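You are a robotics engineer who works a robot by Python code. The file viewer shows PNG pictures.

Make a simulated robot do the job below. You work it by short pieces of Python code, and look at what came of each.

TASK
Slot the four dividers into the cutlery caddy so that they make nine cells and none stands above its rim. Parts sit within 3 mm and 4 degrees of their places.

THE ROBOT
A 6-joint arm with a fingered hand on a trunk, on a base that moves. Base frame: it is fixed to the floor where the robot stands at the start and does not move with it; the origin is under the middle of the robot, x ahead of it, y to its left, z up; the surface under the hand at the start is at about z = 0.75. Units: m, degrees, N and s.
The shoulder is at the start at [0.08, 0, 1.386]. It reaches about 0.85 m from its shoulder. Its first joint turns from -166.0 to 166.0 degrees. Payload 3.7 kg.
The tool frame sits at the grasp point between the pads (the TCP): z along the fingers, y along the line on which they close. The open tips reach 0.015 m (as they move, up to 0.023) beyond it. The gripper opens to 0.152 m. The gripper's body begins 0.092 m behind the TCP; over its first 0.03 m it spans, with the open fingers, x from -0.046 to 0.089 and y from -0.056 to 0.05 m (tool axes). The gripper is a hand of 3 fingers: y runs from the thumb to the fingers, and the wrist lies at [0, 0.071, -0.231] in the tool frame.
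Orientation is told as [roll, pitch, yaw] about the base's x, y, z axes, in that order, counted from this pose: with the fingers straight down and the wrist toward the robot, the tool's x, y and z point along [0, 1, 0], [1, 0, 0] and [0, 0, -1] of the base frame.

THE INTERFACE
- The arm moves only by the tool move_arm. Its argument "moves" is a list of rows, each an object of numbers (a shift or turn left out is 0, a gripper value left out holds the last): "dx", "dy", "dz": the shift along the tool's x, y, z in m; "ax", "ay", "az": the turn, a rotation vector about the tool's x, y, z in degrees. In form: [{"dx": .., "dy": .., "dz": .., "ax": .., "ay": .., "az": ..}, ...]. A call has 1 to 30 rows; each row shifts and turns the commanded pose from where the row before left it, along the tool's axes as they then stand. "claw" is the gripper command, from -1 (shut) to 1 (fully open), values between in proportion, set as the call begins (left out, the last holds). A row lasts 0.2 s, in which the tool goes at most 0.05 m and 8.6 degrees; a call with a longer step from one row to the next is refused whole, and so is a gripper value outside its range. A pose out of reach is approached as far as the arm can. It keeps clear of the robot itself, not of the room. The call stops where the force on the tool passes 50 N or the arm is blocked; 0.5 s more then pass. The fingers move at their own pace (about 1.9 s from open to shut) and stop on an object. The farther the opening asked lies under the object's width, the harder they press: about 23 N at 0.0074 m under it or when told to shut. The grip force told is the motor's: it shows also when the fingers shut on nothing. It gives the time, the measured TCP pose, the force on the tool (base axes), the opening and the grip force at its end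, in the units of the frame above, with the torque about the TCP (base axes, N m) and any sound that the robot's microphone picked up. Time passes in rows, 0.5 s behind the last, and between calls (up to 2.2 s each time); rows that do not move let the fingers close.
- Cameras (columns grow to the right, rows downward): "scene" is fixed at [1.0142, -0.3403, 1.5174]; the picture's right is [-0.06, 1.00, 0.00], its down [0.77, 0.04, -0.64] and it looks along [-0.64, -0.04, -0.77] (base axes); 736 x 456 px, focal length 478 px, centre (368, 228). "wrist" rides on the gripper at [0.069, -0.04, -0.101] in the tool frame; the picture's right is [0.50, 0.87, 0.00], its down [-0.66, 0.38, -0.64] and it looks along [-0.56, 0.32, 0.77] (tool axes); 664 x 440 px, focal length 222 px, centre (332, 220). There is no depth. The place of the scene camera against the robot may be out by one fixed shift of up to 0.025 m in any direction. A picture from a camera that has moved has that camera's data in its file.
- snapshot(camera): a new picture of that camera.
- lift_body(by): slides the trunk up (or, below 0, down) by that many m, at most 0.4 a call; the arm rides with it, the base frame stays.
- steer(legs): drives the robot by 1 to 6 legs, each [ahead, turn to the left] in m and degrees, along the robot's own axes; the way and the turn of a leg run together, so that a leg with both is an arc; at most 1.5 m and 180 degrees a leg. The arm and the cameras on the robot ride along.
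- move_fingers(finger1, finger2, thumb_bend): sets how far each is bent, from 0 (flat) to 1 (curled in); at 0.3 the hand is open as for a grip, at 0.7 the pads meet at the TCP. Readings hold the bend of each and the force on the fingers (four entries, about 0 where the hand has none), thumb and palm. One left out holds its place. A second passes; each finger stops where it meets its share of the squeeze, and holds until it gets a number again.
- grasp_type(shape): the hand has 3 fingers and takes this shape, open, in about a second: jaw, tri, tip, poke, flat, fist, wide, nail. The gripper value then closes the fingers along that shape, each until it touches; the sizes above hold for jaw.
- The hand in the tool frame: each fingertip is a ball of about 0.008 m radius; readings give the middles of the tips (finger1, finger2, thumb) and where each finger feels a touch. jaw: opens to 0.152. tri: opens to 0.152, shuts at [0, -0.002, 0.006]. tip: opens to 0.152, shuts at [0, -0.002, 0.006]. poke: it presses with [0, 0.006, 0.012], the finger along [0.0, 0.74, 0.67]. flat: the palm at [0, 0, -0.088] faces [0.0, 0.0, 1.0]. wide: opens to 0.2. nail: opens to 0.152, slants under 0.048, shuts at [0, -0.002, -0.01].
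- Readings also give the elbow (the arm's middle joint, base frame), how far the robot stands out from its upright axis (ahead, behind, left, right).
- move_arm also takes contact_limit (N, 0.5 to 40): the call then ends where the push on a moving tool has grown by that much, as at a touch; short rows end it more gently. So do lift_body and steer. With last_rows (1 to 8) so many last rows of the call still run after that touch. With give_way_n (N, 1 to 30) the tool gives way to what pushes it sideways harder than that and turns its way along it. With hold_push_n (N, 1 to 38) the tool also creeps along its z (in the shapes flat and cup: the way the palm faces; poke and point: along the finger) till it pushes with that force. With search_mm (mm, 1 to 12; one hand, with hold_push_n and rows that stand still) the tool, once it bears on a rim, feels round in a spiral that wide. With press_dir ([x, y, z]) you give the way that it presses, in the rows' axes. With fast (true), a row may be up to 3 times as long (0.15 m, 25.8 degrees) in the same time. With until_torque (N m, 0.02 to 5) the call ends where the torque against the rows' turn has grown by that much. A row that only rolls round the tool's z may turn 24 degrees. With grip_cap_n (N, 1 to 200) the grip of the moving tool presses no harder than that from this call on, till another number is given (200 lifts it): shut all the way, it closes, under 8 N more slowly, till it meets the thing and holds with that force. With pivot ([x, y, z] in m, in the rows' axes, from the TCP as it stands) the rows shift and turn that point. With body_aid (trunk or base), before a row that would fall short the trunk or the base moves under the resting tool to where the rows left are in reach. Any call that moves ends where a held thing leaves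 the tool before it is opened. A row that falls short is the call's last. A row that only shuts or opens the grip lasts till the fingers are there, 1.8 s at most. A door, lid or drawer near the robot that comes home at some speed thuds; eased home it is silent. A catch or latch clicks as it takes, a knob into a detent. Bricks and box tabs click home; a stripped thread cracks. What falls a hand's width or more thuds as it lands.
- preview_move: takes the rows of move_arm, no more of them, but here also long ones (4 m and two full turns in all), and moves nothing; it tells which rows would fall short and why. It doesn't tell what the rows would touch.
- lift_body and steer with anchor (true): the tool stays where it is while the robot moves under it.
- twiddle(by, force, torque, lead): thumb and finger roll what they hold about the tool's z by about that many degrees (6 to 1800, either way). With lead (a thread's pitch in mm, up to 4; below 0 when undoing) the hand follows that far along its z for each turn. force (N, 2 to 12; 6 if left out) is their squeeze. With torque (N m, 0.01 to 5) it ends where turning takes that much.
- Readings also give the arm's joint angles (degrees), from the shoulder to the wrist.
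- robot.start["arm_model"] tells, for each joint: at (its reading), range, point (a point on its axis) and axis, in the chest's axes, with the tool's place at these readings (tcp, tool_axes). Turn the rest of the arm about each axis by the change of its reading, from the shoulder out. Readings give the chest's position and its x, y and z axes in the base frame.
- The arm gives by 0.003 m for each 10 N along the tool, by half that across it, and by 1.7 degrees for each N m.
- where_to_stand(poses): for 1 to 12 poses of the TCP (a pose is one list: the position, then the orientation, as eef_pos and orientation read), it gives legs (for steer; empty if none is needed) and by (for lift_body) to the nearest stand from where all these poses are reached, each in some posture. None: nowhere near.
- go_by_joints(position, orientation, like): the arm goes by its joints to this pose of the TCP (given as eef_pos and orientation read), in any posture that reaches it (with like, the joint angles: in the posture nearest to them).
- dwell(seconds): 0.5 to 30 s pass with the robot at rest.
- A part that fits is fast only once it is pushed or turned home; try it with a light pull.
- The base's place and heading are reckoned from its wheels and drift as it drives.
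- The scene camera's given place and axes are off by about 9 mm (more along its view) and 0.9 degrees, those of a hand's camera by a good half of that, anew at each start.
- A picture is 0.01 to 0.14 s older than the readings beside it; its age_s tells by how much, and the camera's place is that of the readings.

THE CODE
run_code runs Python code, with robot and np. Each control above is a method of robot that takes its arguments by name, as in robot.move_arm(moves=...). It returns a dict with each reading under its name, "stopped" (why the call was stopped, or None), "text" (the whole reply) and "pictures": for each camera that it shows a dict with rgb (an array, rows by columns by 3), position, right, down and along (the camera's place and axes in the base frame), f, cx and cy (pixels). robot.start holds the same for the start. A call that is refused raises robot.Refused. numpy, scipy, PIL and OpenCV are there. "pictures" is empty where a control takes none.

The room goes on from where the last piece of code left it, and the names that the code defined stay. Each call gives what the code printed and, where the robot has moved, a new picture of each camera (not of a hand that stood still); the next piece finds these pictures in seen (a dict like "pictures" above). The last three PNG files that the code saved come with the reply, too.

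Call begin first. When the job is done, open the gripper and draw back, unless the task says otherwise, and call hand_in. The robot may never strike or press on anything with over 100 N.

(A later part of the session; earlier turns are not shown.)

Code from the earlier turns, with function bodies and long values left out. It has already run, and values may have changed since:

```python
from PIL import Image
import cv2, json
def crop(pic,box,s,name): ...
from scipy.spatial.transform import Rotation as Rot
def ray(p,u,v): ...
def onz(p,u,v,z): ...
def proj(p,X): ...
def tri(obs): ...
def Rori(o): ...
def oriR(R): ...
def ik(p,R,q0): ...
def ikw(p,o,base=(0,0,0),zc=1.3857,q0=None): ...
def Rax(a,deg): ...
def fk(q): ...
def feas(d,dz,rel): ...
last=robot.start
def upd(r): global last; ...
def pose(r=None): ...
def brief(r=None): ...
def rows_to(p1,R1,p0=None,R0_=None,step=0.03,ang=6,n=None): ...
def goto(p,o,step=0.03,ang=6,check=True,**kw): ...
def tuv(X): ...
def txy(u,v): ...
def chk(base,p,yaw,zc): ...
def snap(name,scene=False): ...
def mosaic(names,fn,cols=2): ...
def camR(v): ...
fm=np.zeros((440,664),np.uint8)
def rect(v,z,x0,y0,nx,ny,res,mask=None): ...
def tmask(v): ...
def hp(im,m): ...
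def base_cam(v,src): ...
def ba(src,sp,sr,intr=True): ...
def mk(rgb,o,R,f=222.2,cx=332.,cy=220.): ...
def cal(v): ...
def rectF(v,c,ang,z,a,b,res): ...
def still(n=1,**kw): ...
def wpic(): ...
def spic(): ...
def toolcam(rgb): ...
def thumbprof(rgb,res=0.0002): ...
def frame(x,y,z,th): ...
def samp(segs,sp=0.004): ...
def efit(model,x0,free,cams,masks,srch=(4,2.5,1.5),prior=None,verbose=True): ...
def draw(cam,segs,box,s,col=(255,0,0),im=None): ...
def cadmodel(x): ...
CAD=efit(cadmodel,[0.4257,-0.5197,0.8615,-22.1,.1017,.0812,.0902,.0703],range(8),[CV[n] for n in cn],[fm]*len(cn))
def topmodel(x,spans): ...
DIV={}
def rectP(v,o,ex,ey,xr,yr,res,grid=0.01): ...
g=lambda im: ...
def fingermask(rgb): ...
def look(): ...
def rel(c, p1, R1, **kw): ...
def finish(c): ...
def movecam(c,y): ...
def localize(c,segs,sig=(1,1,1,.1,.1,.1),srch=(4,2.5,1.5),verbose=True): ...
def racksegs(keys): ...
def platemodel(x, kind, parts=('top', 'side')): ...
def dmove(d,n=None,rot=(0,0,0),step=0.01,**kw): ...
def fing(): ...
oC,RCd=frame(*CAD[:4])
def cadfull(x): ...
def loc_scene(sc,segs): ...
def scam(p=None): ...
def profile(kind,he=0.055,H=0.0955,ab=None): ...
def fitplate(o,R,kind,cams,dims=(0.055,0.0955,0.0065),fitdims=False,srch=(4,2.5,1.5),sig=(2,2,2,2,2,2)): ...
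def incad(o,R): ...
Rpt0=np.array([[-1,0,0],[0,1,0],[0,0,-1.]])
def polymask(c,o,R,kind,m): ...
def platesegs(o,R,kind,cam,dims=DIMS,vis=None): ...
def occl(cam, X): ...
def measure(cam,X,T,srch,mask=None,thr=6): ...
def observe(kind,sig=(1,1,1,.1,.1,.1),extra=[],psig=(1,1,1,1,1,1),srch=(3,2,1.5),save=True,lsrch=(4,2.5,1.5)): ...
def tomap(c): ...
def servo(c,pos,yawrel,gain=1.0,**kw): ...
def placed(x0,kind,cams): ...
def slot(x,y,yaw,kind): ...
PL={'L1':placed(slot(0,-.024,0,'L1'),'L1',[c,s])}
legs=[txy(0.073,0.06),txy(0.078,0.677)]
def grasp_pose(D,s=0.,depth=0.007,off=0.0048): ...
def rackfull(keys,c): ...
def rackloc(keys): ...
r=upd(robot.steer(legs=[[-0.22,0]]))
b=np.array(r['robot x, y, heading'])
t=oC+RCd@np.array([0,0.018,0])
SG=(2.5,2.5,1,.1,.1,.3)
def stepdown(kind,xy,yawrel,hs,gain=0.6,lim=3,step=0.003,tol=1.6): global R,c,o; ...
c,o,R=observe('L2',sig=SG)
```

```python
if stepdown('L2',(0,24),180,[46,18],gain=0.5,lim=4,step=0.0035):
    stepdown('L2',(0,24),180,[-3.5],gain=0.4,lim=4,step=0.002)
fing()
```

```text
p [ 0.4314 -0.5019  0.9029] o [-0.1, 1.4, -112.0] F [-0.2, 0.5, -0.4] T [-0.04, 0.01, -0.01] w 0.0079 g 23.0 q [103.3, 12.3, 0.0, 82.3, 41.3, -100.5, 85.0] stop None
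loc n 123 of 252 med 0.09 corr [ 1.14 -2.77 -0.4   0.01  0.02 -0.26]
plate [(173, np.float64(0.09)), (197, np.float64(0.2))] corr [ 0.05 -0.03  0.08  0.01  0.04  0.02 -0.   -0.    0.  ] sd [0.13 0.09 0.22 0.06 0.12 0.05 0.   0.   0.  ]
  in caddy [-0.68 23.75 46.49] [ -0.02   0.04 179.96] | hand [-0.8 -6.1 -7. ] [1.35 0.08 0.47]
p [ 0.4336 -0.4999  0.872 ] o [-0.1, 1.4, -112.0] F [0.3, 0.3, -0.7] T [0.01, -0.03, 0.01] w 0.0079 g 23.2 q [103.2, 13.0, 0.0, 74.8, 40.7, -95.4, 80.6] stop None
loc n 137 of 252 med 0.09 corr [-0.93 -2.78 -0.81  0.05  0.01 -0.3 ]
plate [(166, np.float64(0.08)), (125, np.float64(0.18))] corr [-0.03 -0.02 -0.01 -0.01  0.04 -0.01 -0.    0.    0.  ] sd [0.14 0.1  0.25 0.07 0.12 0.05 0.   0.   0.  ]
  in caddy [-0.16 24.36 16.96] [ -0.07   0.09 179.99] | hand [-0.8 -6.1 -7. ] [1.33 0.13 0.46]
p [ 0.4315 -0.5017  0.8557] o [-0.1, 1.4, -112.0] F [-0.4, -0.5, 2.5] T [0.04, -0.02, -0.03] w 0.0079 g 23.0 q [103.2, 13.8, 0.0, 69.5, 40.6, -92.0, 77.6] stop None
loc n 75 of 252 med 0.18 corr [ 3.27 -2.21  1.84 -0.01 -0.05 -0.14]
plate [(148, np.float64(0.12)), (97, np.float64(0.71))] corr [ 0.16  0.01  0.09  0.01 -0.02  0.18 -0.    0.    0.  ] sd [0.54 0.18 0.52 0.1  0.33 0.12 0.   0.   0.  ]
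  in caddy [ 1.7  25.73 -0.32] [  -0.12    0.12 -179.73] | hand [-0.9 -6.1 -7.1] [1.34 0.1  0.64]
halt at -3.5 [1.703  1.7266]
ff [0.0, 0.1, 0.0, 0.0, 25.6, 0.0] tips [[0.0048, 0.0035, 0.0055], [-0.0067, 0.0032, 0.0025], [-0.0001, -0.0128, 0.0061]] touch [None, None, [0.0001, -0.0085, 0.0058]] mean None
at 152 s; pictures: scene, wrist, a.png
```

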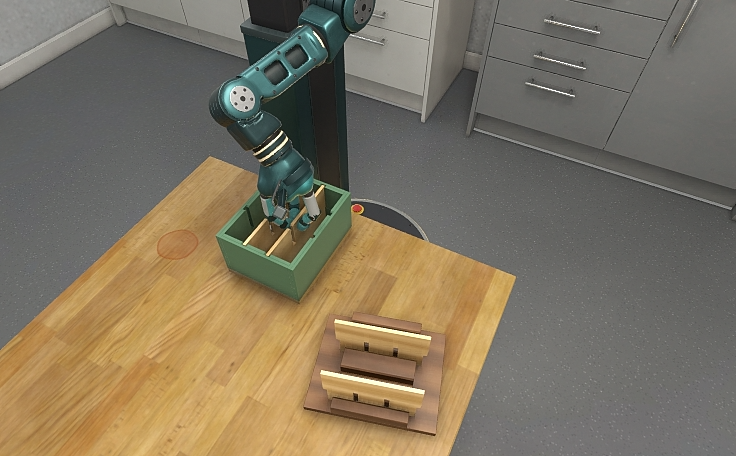

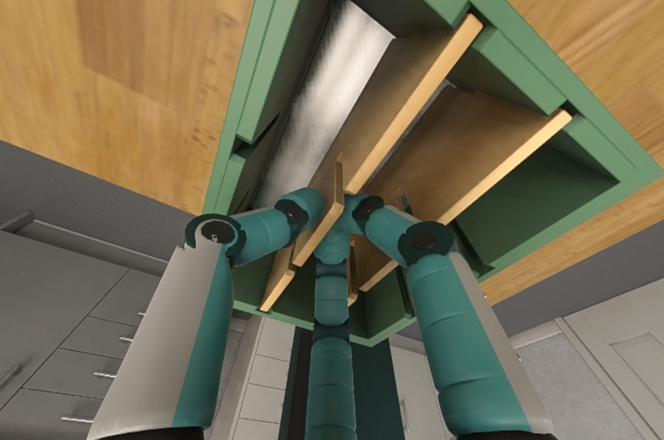

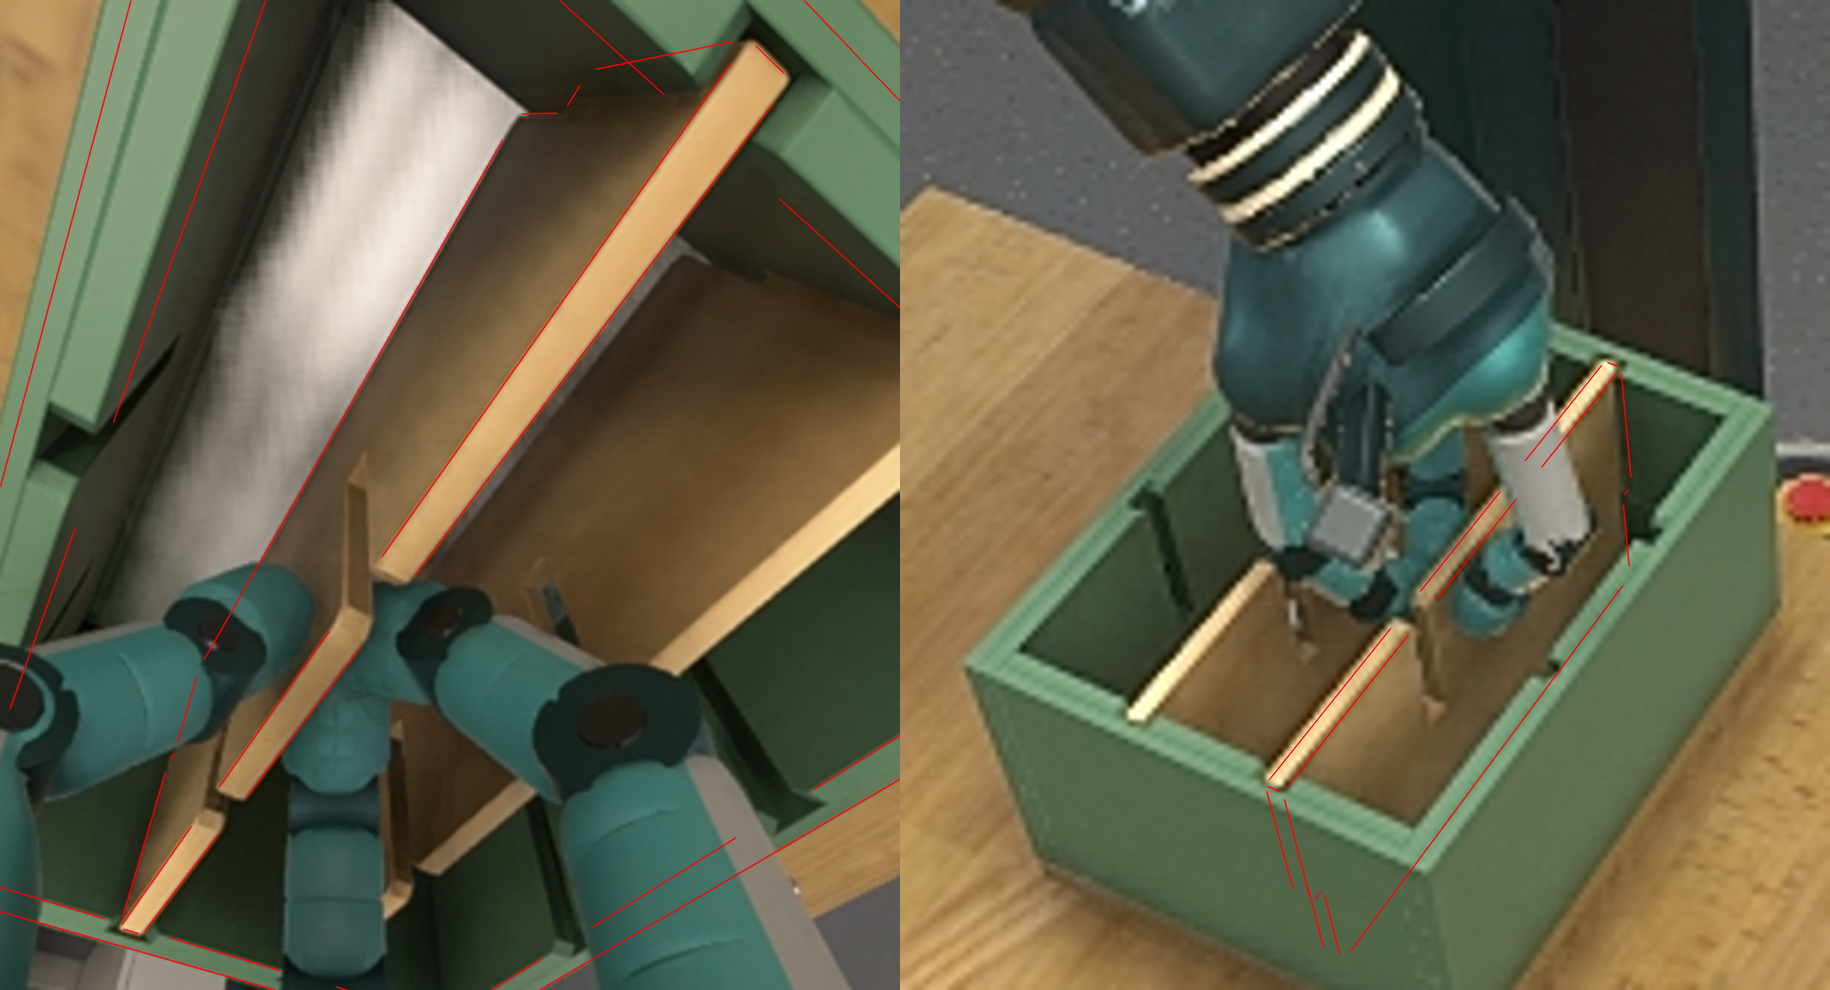

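```python
OFF=np.array([0,-2.5,0,0,0,-0.3])
def tomap(c): return finish(movecam(c,OFF))
SG=(1,1,1,.1,.1,.1)
hand={'o':np.array([-0.0008,-0.0061,-0.007]),'R':Rpt0@Rot.from_euler('xyz',[1.33,0.1,0.46],degrees=True).as_matrix()}
c,o,R=observe('L2',sig=SG)
```

```text
loc n 134 of 252 med 0.07 corr [ 0.62 -0.66  0.64  0.01 -0.01  0.02]
plate [(150, np.float64(0.11)), (96, np.float64(0.15))] corr [ 0.17  0.02 -0.05 -0.01  0.04  0.18 -0.    0.    0.  ] sd [0.49 0.16 0.43 0.09 0.3  0.11 0.   0.   0.  ]
  in caddy [-0.4  23.82 -1.7 ] [  -0.14    0.12 -179.87] | hand [-1.  -6.1 -7. ] [1.33 0.14 0.64]
at 152 s; pictures: a.png
```

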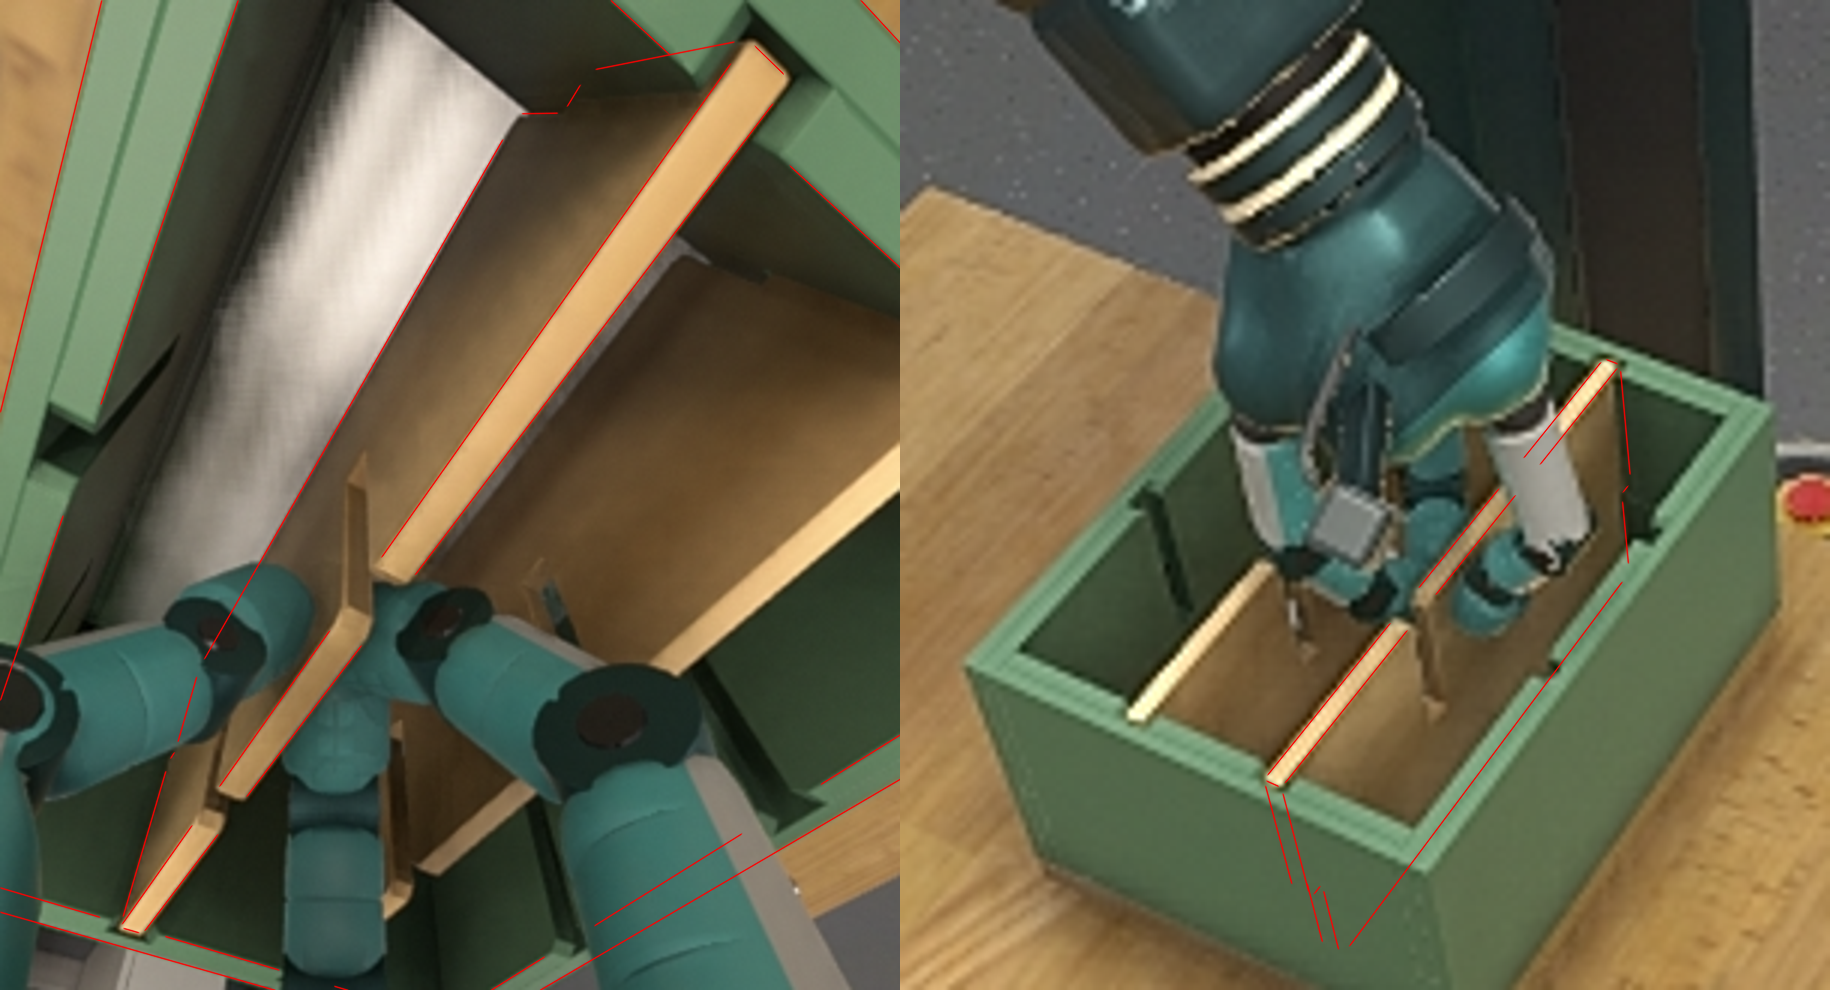

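```python
still(1,claw=-0.74);brief();fing()
dmove([0,0,0.03],step=0.006,contact_limit=4);brief()
dmove([0,0,0.06],step=0.02);brief()
t=oC+RCd@np.array([-0.02,0,0]);t[2]=0.95
goto(t,(0,0,-150));still(1,claw=0.3);brief()
c=tomap(look());c['mask']=np.maximum(fm,c['mask']*0);c=localize(c,cadmodel(CAD));s=scam();s['mask']=None
PL['L1']=placed(slot(0,-.024,0,'L1'),'L1',[c,s]);PL['L2']=placed(slot(0,.024,180,'L2'),'L2',[c,s])
Image.fromarray(rectF(c,oC,CAD[3],0.862,0.11,0.09,0.0002)).save('a.png')
```

```text
p [ 0.4321 -0.4993  0.8528] o [-0.1, 1.4, -112.0] F [1.6, 0.1, -0.3] T [-0.02, 0.01, 0.02] w 0.0198 g 0.1 q [103.1, 13.7, 0.0, 69.1, 40.6, -91.6, 77.4] stop None
ff [0.1, 0.0, 0.0, 0.0, 0.0, 0.0] tips [[0.0134, 0.0084, 0.006], [-0.013, 0.0087, 0.0048], [0.0009, -0.0182, 0.0062]] touch None mean [-0.54, -0.28, 1.24]
p [ 0.4323 -0.502   0.8816] o [0.0, 1.4, -112.0] F [0.5, 0.0, 0.3] T [0.01, -0.01, -0.02] w 0.0207 g 0.1 q [103.3, 12.7, 0.0, 77.3, 40.9, -97.1, 81.9] stop None
p [ 0.4317 -0.5008  0.942 ] o [0.1, 1.3, -112.0] F [-0.1, 0.2, -0.7] T [-0.02, 0.03, 0.02] w 0.0207 g 0.1 q [103.3, 12.3, 0.0, 91.0, 42.8, -107.0, 90.9] stop None
p [ 0.4066 -0.5119  0.9497] o [0.0, 0.2, -149.9] F [-0.6, 0.2, 0.6] T [0.01, 0.02, 0.01] w 0.0973 g 0.1 q [105.6, 2.6, 0.0, 105.7, 35.9, -89.0, 120.6] stop None
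loc n 171 of 252 med 0.11 corr [ 1.38  1.27  0.05  0.01 -0.06 -0.07]
L1 in caddy [ -0.28 -24.5   -0.56] yaw 0.06 pitch -0.23
L2 in caddy [ 0.16 24.36 -0.81] yaw 179.97 pitch 0.08
at 160 s; pictures: scene, wrist, a.png
```

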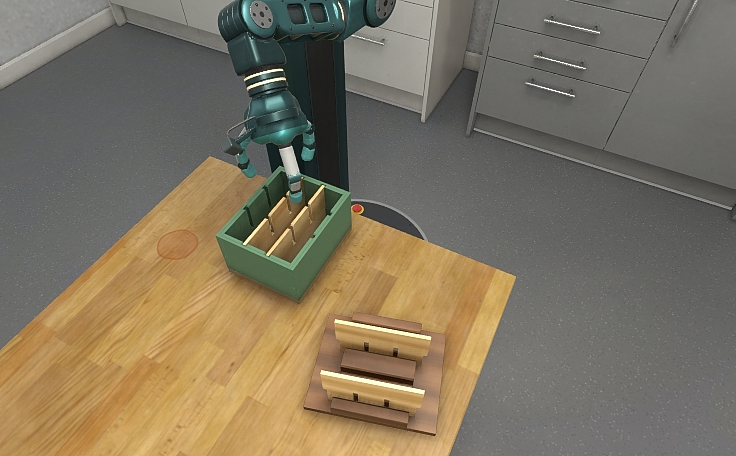

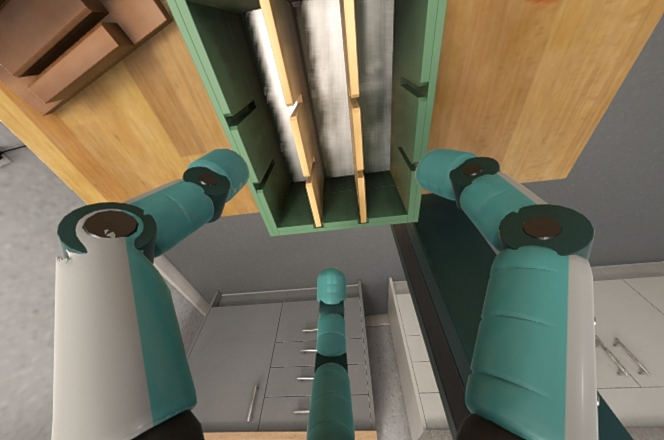

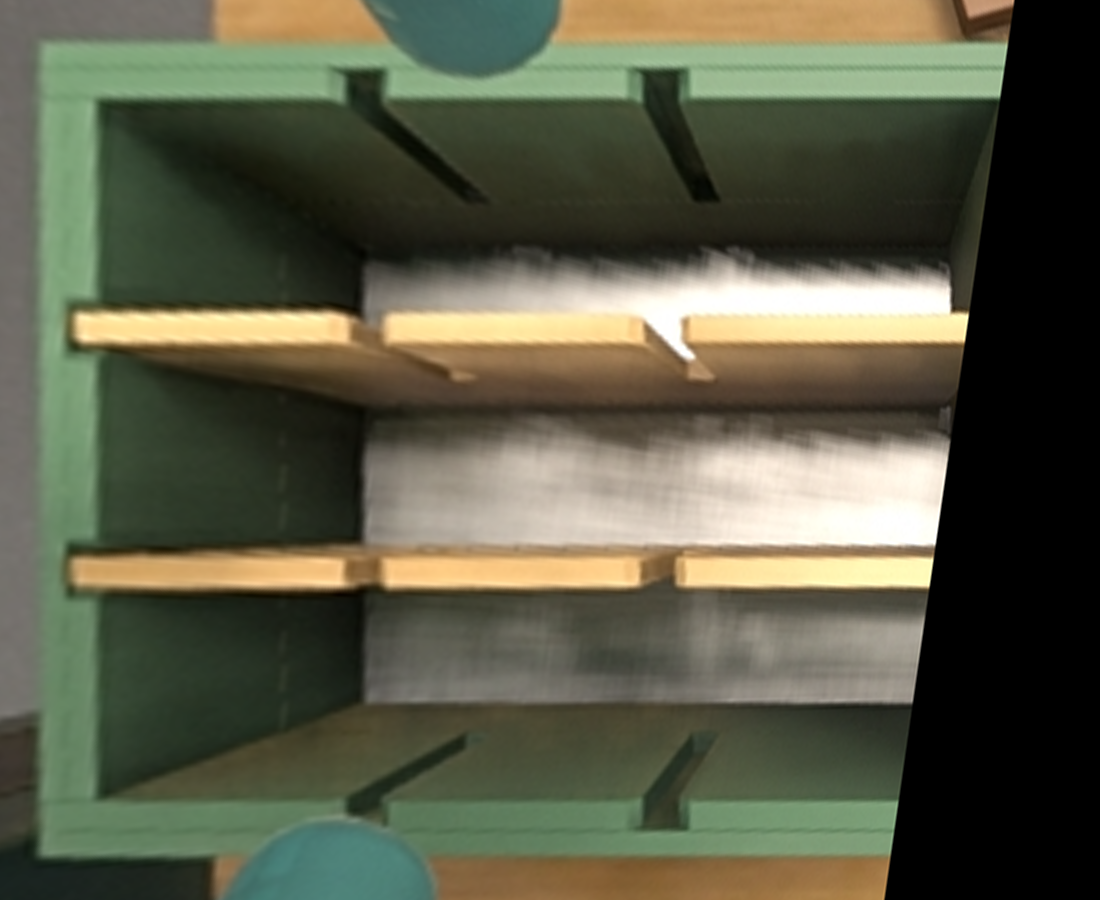

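```python
still(1,claw=-0.68)
goto([0.47,-0.50,1.0],(0,0,-145));brief()
r=upd(robot.steer(legs=[[0.22,0]]));print(r['robot x, y, heading'],r['stopped'])
b=np.array(r['robot x, y, heading']);print(tuv(b),[round(np.linalg.norm(b[:2]-l),3) for l in legs])
upd(robot.lift_body(by=-0.05));brief()
keys=['S1','S2']
pg,yaw=grasp_pose(DIV['S1'],0.0,depth=0.0045)
goto(pg+[0,0,0.085],(0,0,yaw));brief()
c=look();c=localize(c,rackfull(keys,c)+cadmodel(CAD),sig=(3,3,1,.1,.1,.4),srch=(4,3,2,1.5));print(c['pt']-pg,oriR(c['Rt']))
Image.fromarray(draw(c,rackfull(keys,c)+cadmodel(CAD),(150,0,664,330),3)).save('a.png')
```

```text
p [ 0.4717 -0.5001  1.0002] o [-0.2, -0.4, -145.3] F [0.3, 0.0, 0.7] T [-0.01, 0.02, -0.02] w 0.0239 g 0.0 q [97.9, 13.6, 0.0, 102.6, 34.5, -94.3, 127.4] stop None
[0.1374, -0.2442, 70.4] None
[-0.2237  0.2677] [np.float64(0.362), np.float64(0.508)]
p [ 0.544  -0.2946  0.9512] o [-0.1, -0.2, -145.1] F [0.0, -0.7, -0.6] T [-0.01, -0.02, -0.01] w 0.0239 g 0.1 q [98.0, 13.6, 0.0, 102.7, 34.7, -94.3, 127.4] stop None
p [ 0.6362 -0.3247  0.9395] o [0.0, 0.1, 174.0] F [0.0, -0.6, 0.5] T [0.02, 0.01, 0.03] w 0.0239 g 0.1 q [91.2, 23.8, 0.0, 84.0, 10.0, -68.9, 165.2] stop None
loc n 262 of 532 med 0.11 corr [ 1.51 -3.64 -0.07  0.02 -0.02 -0.36]
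[ 0.0014 -0.0032  0.0838] [ -0.0522   0.1076 173.6306]
at 168 s; pictures: scene, wrist, a.png
```

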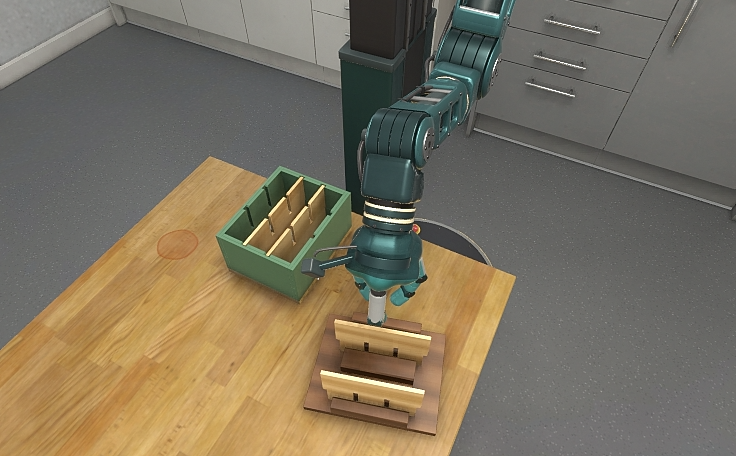

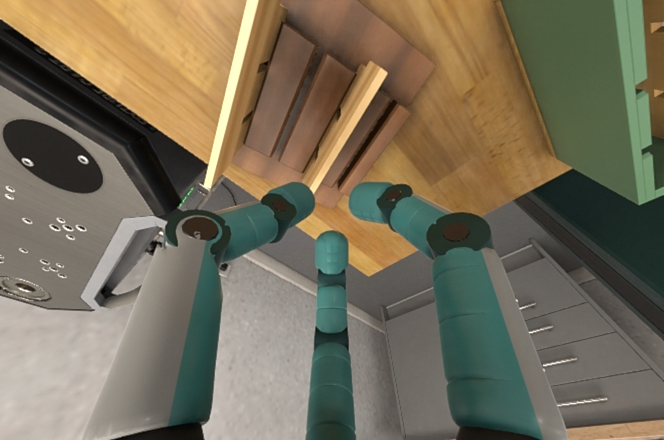

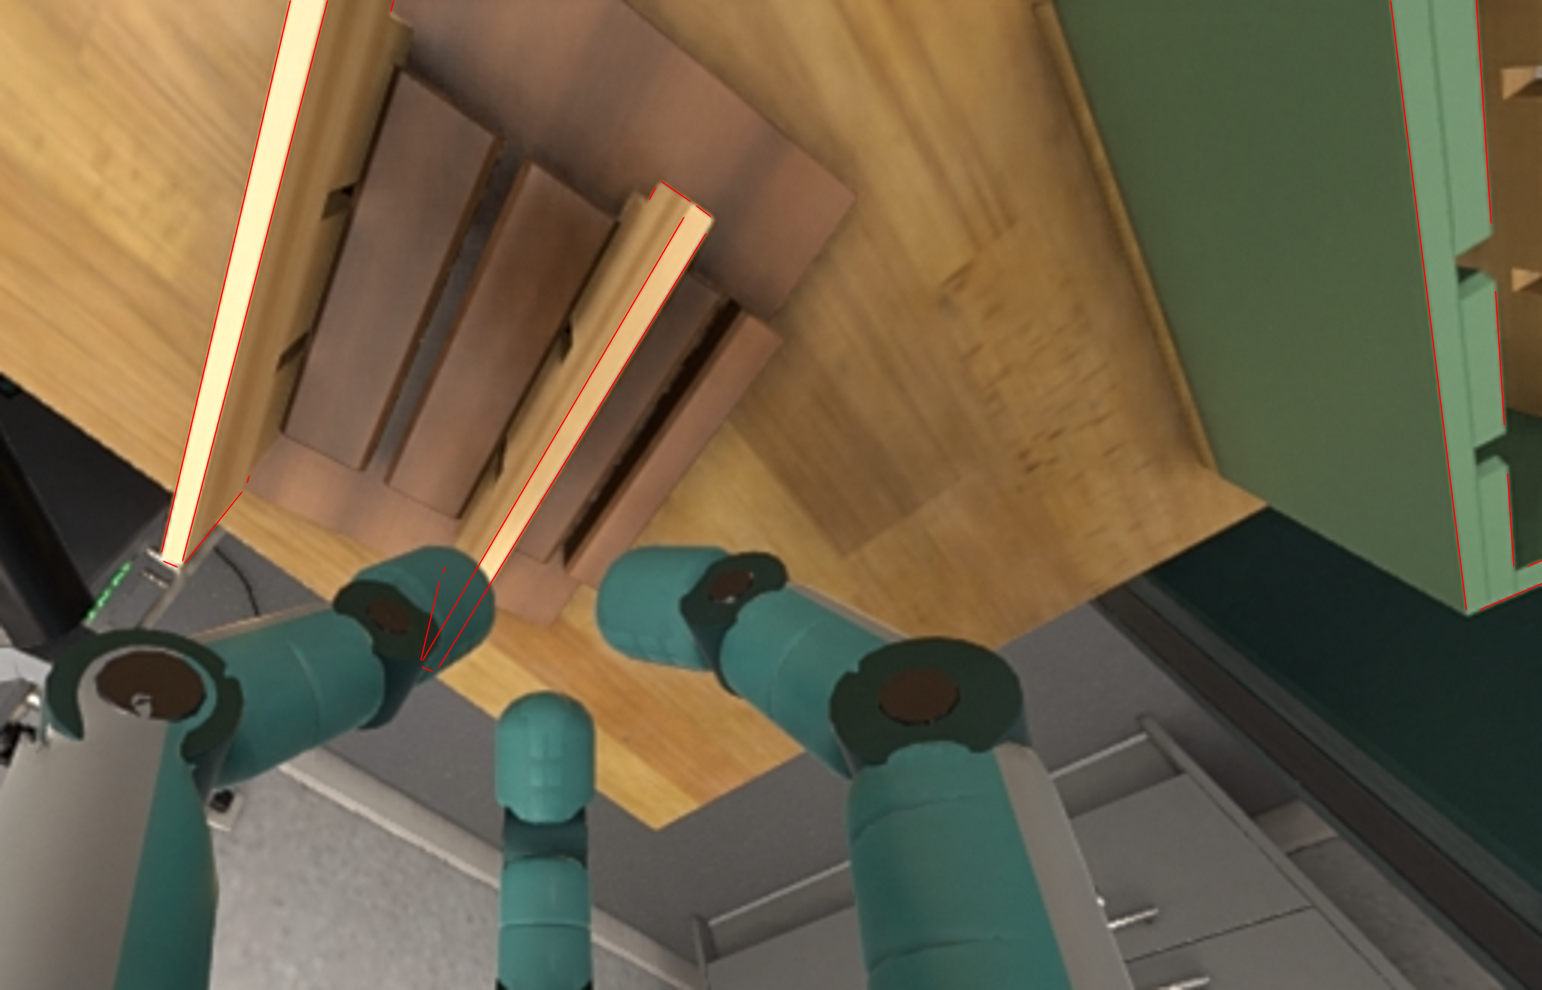

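```python
OFF=np.array([1.2,-3.4,0,0,0,-0.35]);REF=np.array([0.637,-0.325,0.94])
def tomap(c):
    y=OFF.copy();y[:3]+=np.cross(np.radians(OFF[3:]),c['pt']-REF)*1000
    return finish(movecam(c,y))
def rackloc(keys):
    c=tomap(look());return localize(c,rackfull(keys,c),sig=(1,1,1,.1,.1,.15))
def approach(keys,pg,yaw,c):
    for h,g in((0.022,0.8),(0.0,0.6)):
        t=pg+[0,0,h];t[:2]=c['pt'][:2]+g*(pg[:2]-c['pt'][:2])
        rel(c,t,Rori([0,0,yaw]),step=0.012 if h else 0.005,**({} if h else dict(contact_limit=4)));brief()
        c=rackloc(keys);print(c['pt']-pg,oriR(c['Rt']))
    Image.fromarray(draw(c,rackfull(keys,c),(100,0,550,330),3)).save('a.png');fing()
    return c
c=approach(keys,pg,yaw,c)
```

```text
p [ 0.6352 -0.322   0.8787] o [0.0, -0.2, 174.6] F [0.1, 0.2, -0.4] T [0.02, 0.01, 0.03] w 0.0239 g 0.0 q [91.0, 22.7, 0.0, 72.5, 11.4, -56.8, 162.2] stop None
loc n 198 of 280 med 0.16 corr [ 0.99 -0.02  0.44  0.02 -0.01 -0.  ]
[-0.0005 -0.0002  0.0226] [ -0.0169  -0.0115 174.2087]
p [ 0.6358 -0.3239  0.8544] o [0.0, -0.1, 174.6] F [-0.4, -0.1, 1.0] T [-0.03, 0.02, -0.03] w 0.0239 g 0.1 q [91.1, 23.3, 0.0, 66.6, 12.2, -51.5, 160.7] stop None
loc n 200 of 280 med 0.16 corr [-0.07  0.1   0.62 -0.01 -0.03 -0.02]
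[-0.0002 -0.0015  0.    ] [ -0.0576   0.0566 174.1575]
ff [0.0, 0.0, 0.0, 0.0, 0.0, 0.1] tips [[0.0168, 0.0097, 0.0053], [-0.018, 0.009, 0.0061], [0.0007, -0.0206, 0.0061]] touch None mean None
at 171 s; pictures: scene, wrist, a.png
```

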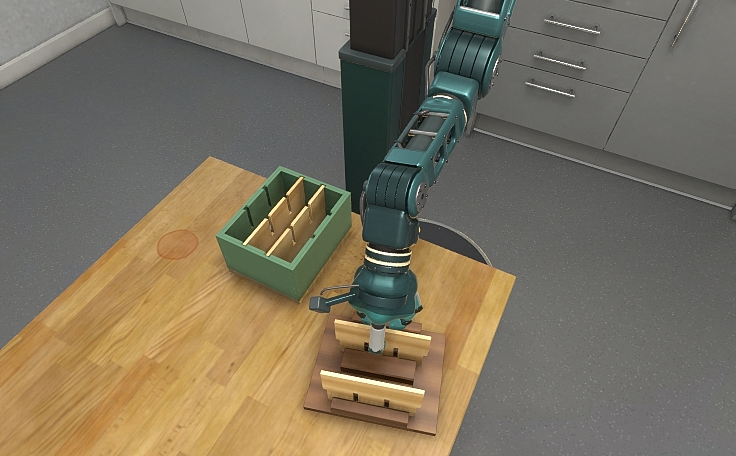

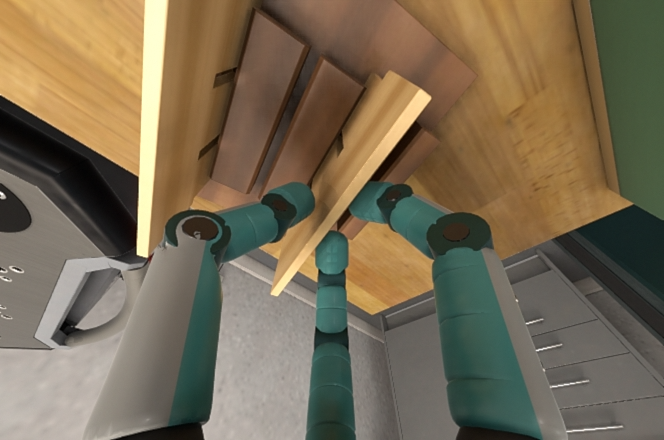

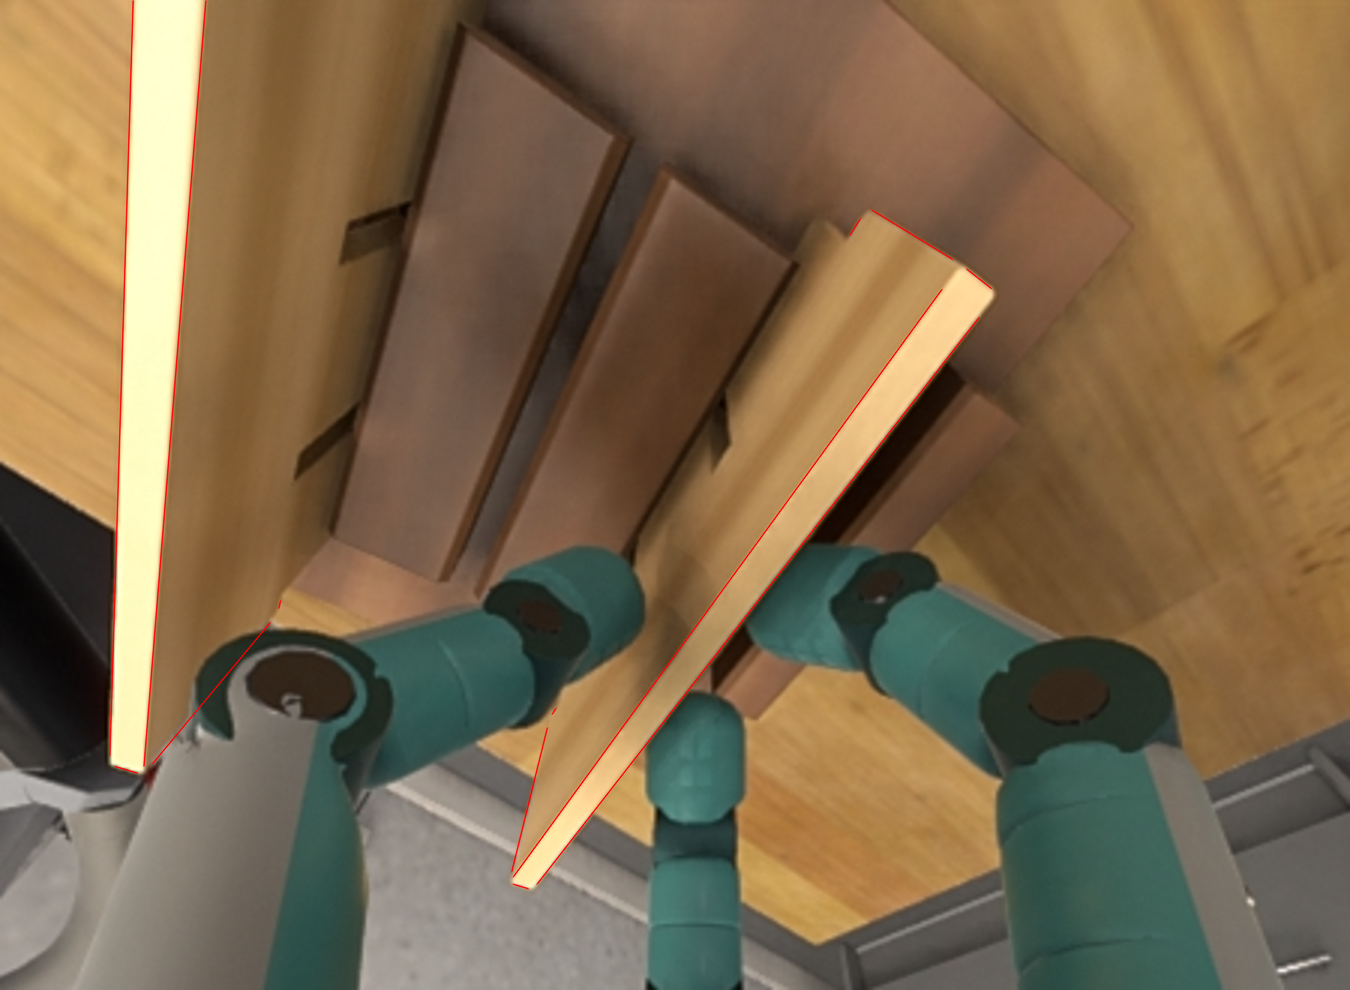

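```python
still(1,claw=-1);still(2);brief();fing()
dmove([0,0,0.012],step=0.004,contact_limit=6);brief();fing()
assert not last['stopped']
dmove([0,0,0.03],step=0.006,contact_limit=6);brief();fing()
```

```text
p [ 0.6359 -0.3237  0.8542] o [0.0, -0.1, 174.6] F [0.3, -0.2, -0.5] T [0.03, -0.04, -0.01] w 0.0054 g 23.3 q [91.1, 23.3, 0.0, 66.6, 12.2, -51.5, 160.7] stop None
ff [21.7, 19.7, 0.1, 0.0, 25.8, 0.0] tips [[0.0064, 0.003, 0.0051], [-0.0059, 0.0029, 0.004], [0.0003, -0.013, 0.0071]] touch [[0.0033, -0.0002, 0.0059], [-0.004, -0.0006, 0.0044], [-0.0002, -0.0078, 0.007]] mean [0.31, 0.15, -0.09]
p [ 0.6354 -0.3236  0.8667] o [0.0, -0.1, 174.6] F [-1.1, 0.7, -0.8] T [0.0, -0.02, -0.01] w 0.0054 g 23.2 q [91.1, 23.0, 0.0, 69.7, 11.8, -54.2, 161.4] stop None
ff [21.6, 21.4, 0.0, 0.0, 26.7, 0.0] tips [[0.0064, 0.003, 0.0051], [-0.0059, 0.0029, 0.004], [0.0003, -0.013, 0.0071]] touch [[0.0029, 0.0002, 0.0056], [-0.004, 0.0004, 0.0042], [0.0002, -0.0076, 0.0074]] mean None
p [ 0.6356 -0.3231  0.8956] o [0.0, -0.1, 174.6] F [0.0, 0.4, -0.7] T [0.01, 0.02, 0.02] w 0.0057 g 22.7 q [91.1, 22.9, 0.0, 76.2, 11.0, -60.6, 163.0] stop None
ff [22.0, 22.3, 0.0, 0.0, 28.0, 0.0] tips [[0.0064, 0.003, 0.0051], [-0.0059, 0.0029, 0.004], [0.0003, -0.013, 0.0071]] touch [[0.0039, 0.0004, 0.0059], [-0.0033, -0.0002, 0.0062], [-0.0004, -0.0076, 0.0073]] mean None
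at 176 s; pictures: scene, wrist
```

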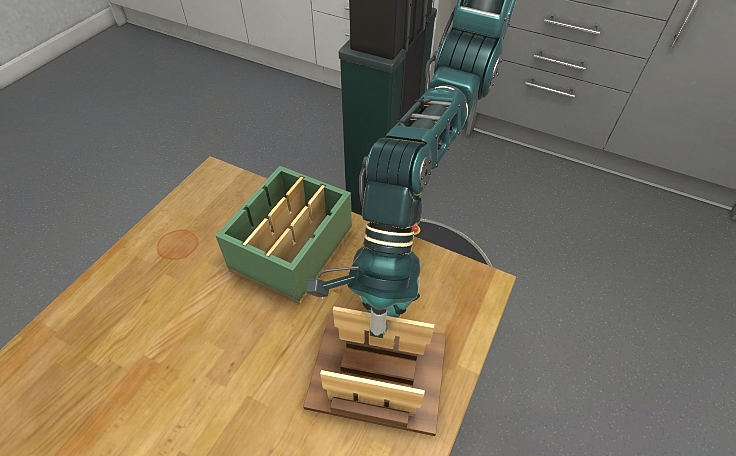

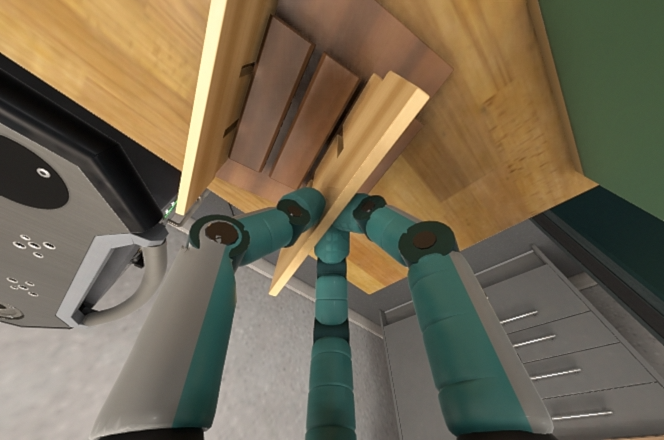

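```python
dmove([0,0,0.09],step=0.015);brief()
t=oC+RCd@np.array([-0.044,0,0]);t[2]=0.985
goto(t+[0,0.002,0],(0,0,CAD[3]+180+0.3),step=0.02,ang=4);brief()
dmove([0,0,-0.012],step=0.004);fing()
hand={'o':np.array([-0.0015,-0.0058,-0.0045]),'R':Rpt0@Rot.from_euler('xyz',[0.6,0,0.3],degrees=True).as_matrix()}
def scenemask(cam,c):
    m=np.zeros(cam['rgb'].shape[:2],np.uint8)
    hsv=cv2.cvtColor(cam['rgb'],cv2.COLOR_RGB2HSV)
    m=((hsv[...,0]>80)&(hsv[...,0]<105)&(hsv[...,1]>60)).astype(np.uint8)
    return m
c,o,R=observe('S1',sig=(1.5,1.5,1,.1,.1,.2),psig=(2,2,2,2,2,2),srch=(6,4,2.5,1.5),lsrch=(4,3,2,1.5))
```

```text
p [ 0.6356 -0.3249  0.9872] o [0.0, -0.1, 174.6] F [-0.4, 0.8, -0.2] T [0.01, 0.03, 0.0] w 0.0057 g 22.6 q [91.1, 25.8, 0.0, 91.5, 9.8, -78.4, 166.4] stop None
Traceback (most recent call last):
  File "code51", line 4, in <module>
    goto(t+[0,0.002,0],(0,0,CAD[3]+180+0.3),step=0.02,ang=4);brief()
    ~~~~^^^^^^^^^^^^^^^^^^^^^^^^^^^^^^^^^^^^^^^^^^^^^^^^^^^^
  File "code7", line 10, in goto
    if wf and str(wf).startswith('row'): raise RuntimeError('PREVIEW '+pv['text'])
                                         ^^^^^^^^^^^^^^^^^^^^^^^^^^^^^^^^^^^^^^^^^
RuntimeError: PREVIEW would fall short: row 16 (row 16: the arm would meet the robot's body; short by 0.009 m and 1.0 degrees; no clear posture reaches the last pose from here; it does with the base -0.1 m ahead and 0.0 to the left; it does with the tool turned by [-14.0, -6.0, 0.0] degrees about the base axes; with body_aid the robot looks for a place from which the rows are in reach)
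fingertips at the last pose, as now bent (base frame): [[0.379, -0.505, 0.981], [0.384, -0.494, 0.982], [0.396, -0.505, 0.979]]
at 178 s; pictures: scene, wrist
```

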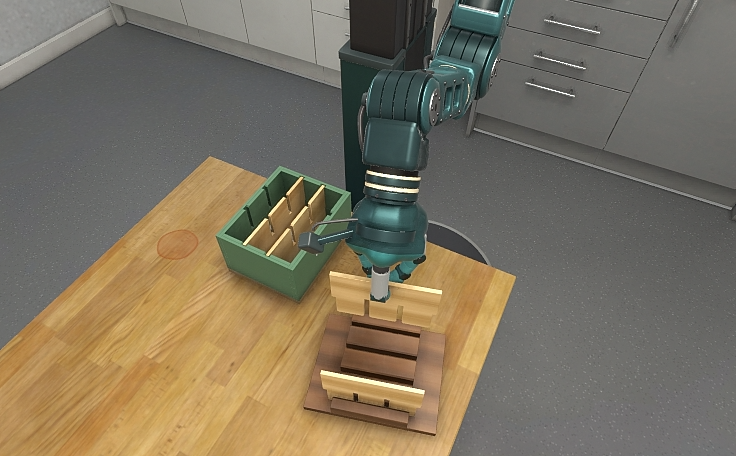

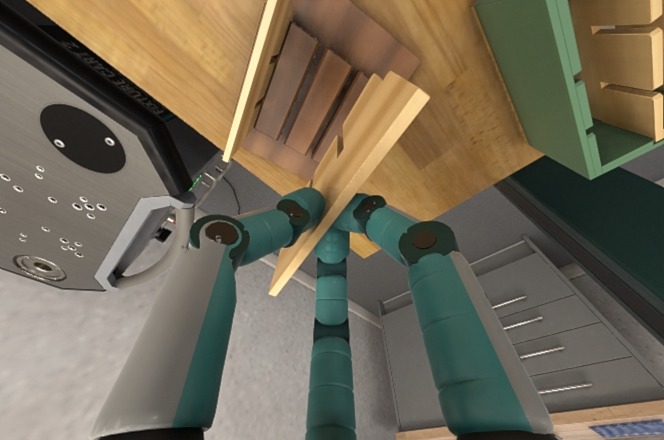

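```python
t=oC+RCd@np.array([0.016,0,0]);t[2]=0.985
goto(t+[0,0.002,0],(0,0,CAD[3]+180+0.3),step=0.02,ang=4);brief()
print(robot.preview_move(moves=[dict(dz=0.03)]*4)['text'])
dmove([0,0,-0.012],step=0.004);fing()
hand={'o':np.array([-0.0015,-0.0058,-0.0045]),'R':Rpt0@Rot.from_euler('xyz',[0.6,0,0.3],degrees=True).as_matrix()}
c,o,R=observe('S1',sig=(1.5,1.5,1,.1,.1,.2),psig=(2,2,2,2,2,2),srch=(6,4,2.5,1.5),lsrch=(4,3,2,1.5))
```

```text
p [ 0.4379 -0.5221  0.9845] o [0.3, 0.1, 158.6] F [-0.9, 0.5, -1.4] T [-0.02, -0.01, 0.0] w 0.0062 g 23.0 q [128.0, 19.5, 0.0, 101.4, 22.0, -86.7, 149.6] stop None
every row is in reach
fingertips at the last pose, as now bent (base frame): [[0.435, -0.527, 0.86], [0.439, -0.516, 0.862], [0.452, -0.528, 0.859]]
ff [22.5, 22.9, 0.0, 0.0, 31.8, 0.0] tips [[0.0064, 0.003, 0.0051], [-0.0061, 0.0022, 0.0027], [0.0006, -0.0132, 0.0062]] touch [[0.0042, 0.0, 0.0062], [-0.0042, 0.0003, 0.0059], [0.0002, -0.0084, 0.0064]] mean None
loc n 154 of 252 med 0.1 corr [ 0.93 -0.43  0.71  0.03 -0.04  0.06]
plate [(141, np.float64(0.13)), (169, np.float64(0.14))] corr [ 0.1   0.22  0.1  -0.12 -0.13 -0.5  -0.    0.   -0.  ] sd [0.08 0.12 0.27 0.09 0.14 0.07 0.   0.   0.  ]
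  in caddy [ 21.     1.92 114.03] [ 0.47  0.15 89.79] | hand [-1.6 -5.6 -4.6] [ 0.48 -0.12 -0.2 ]
at 182 s; pictures: scene, wrist, a.png
```

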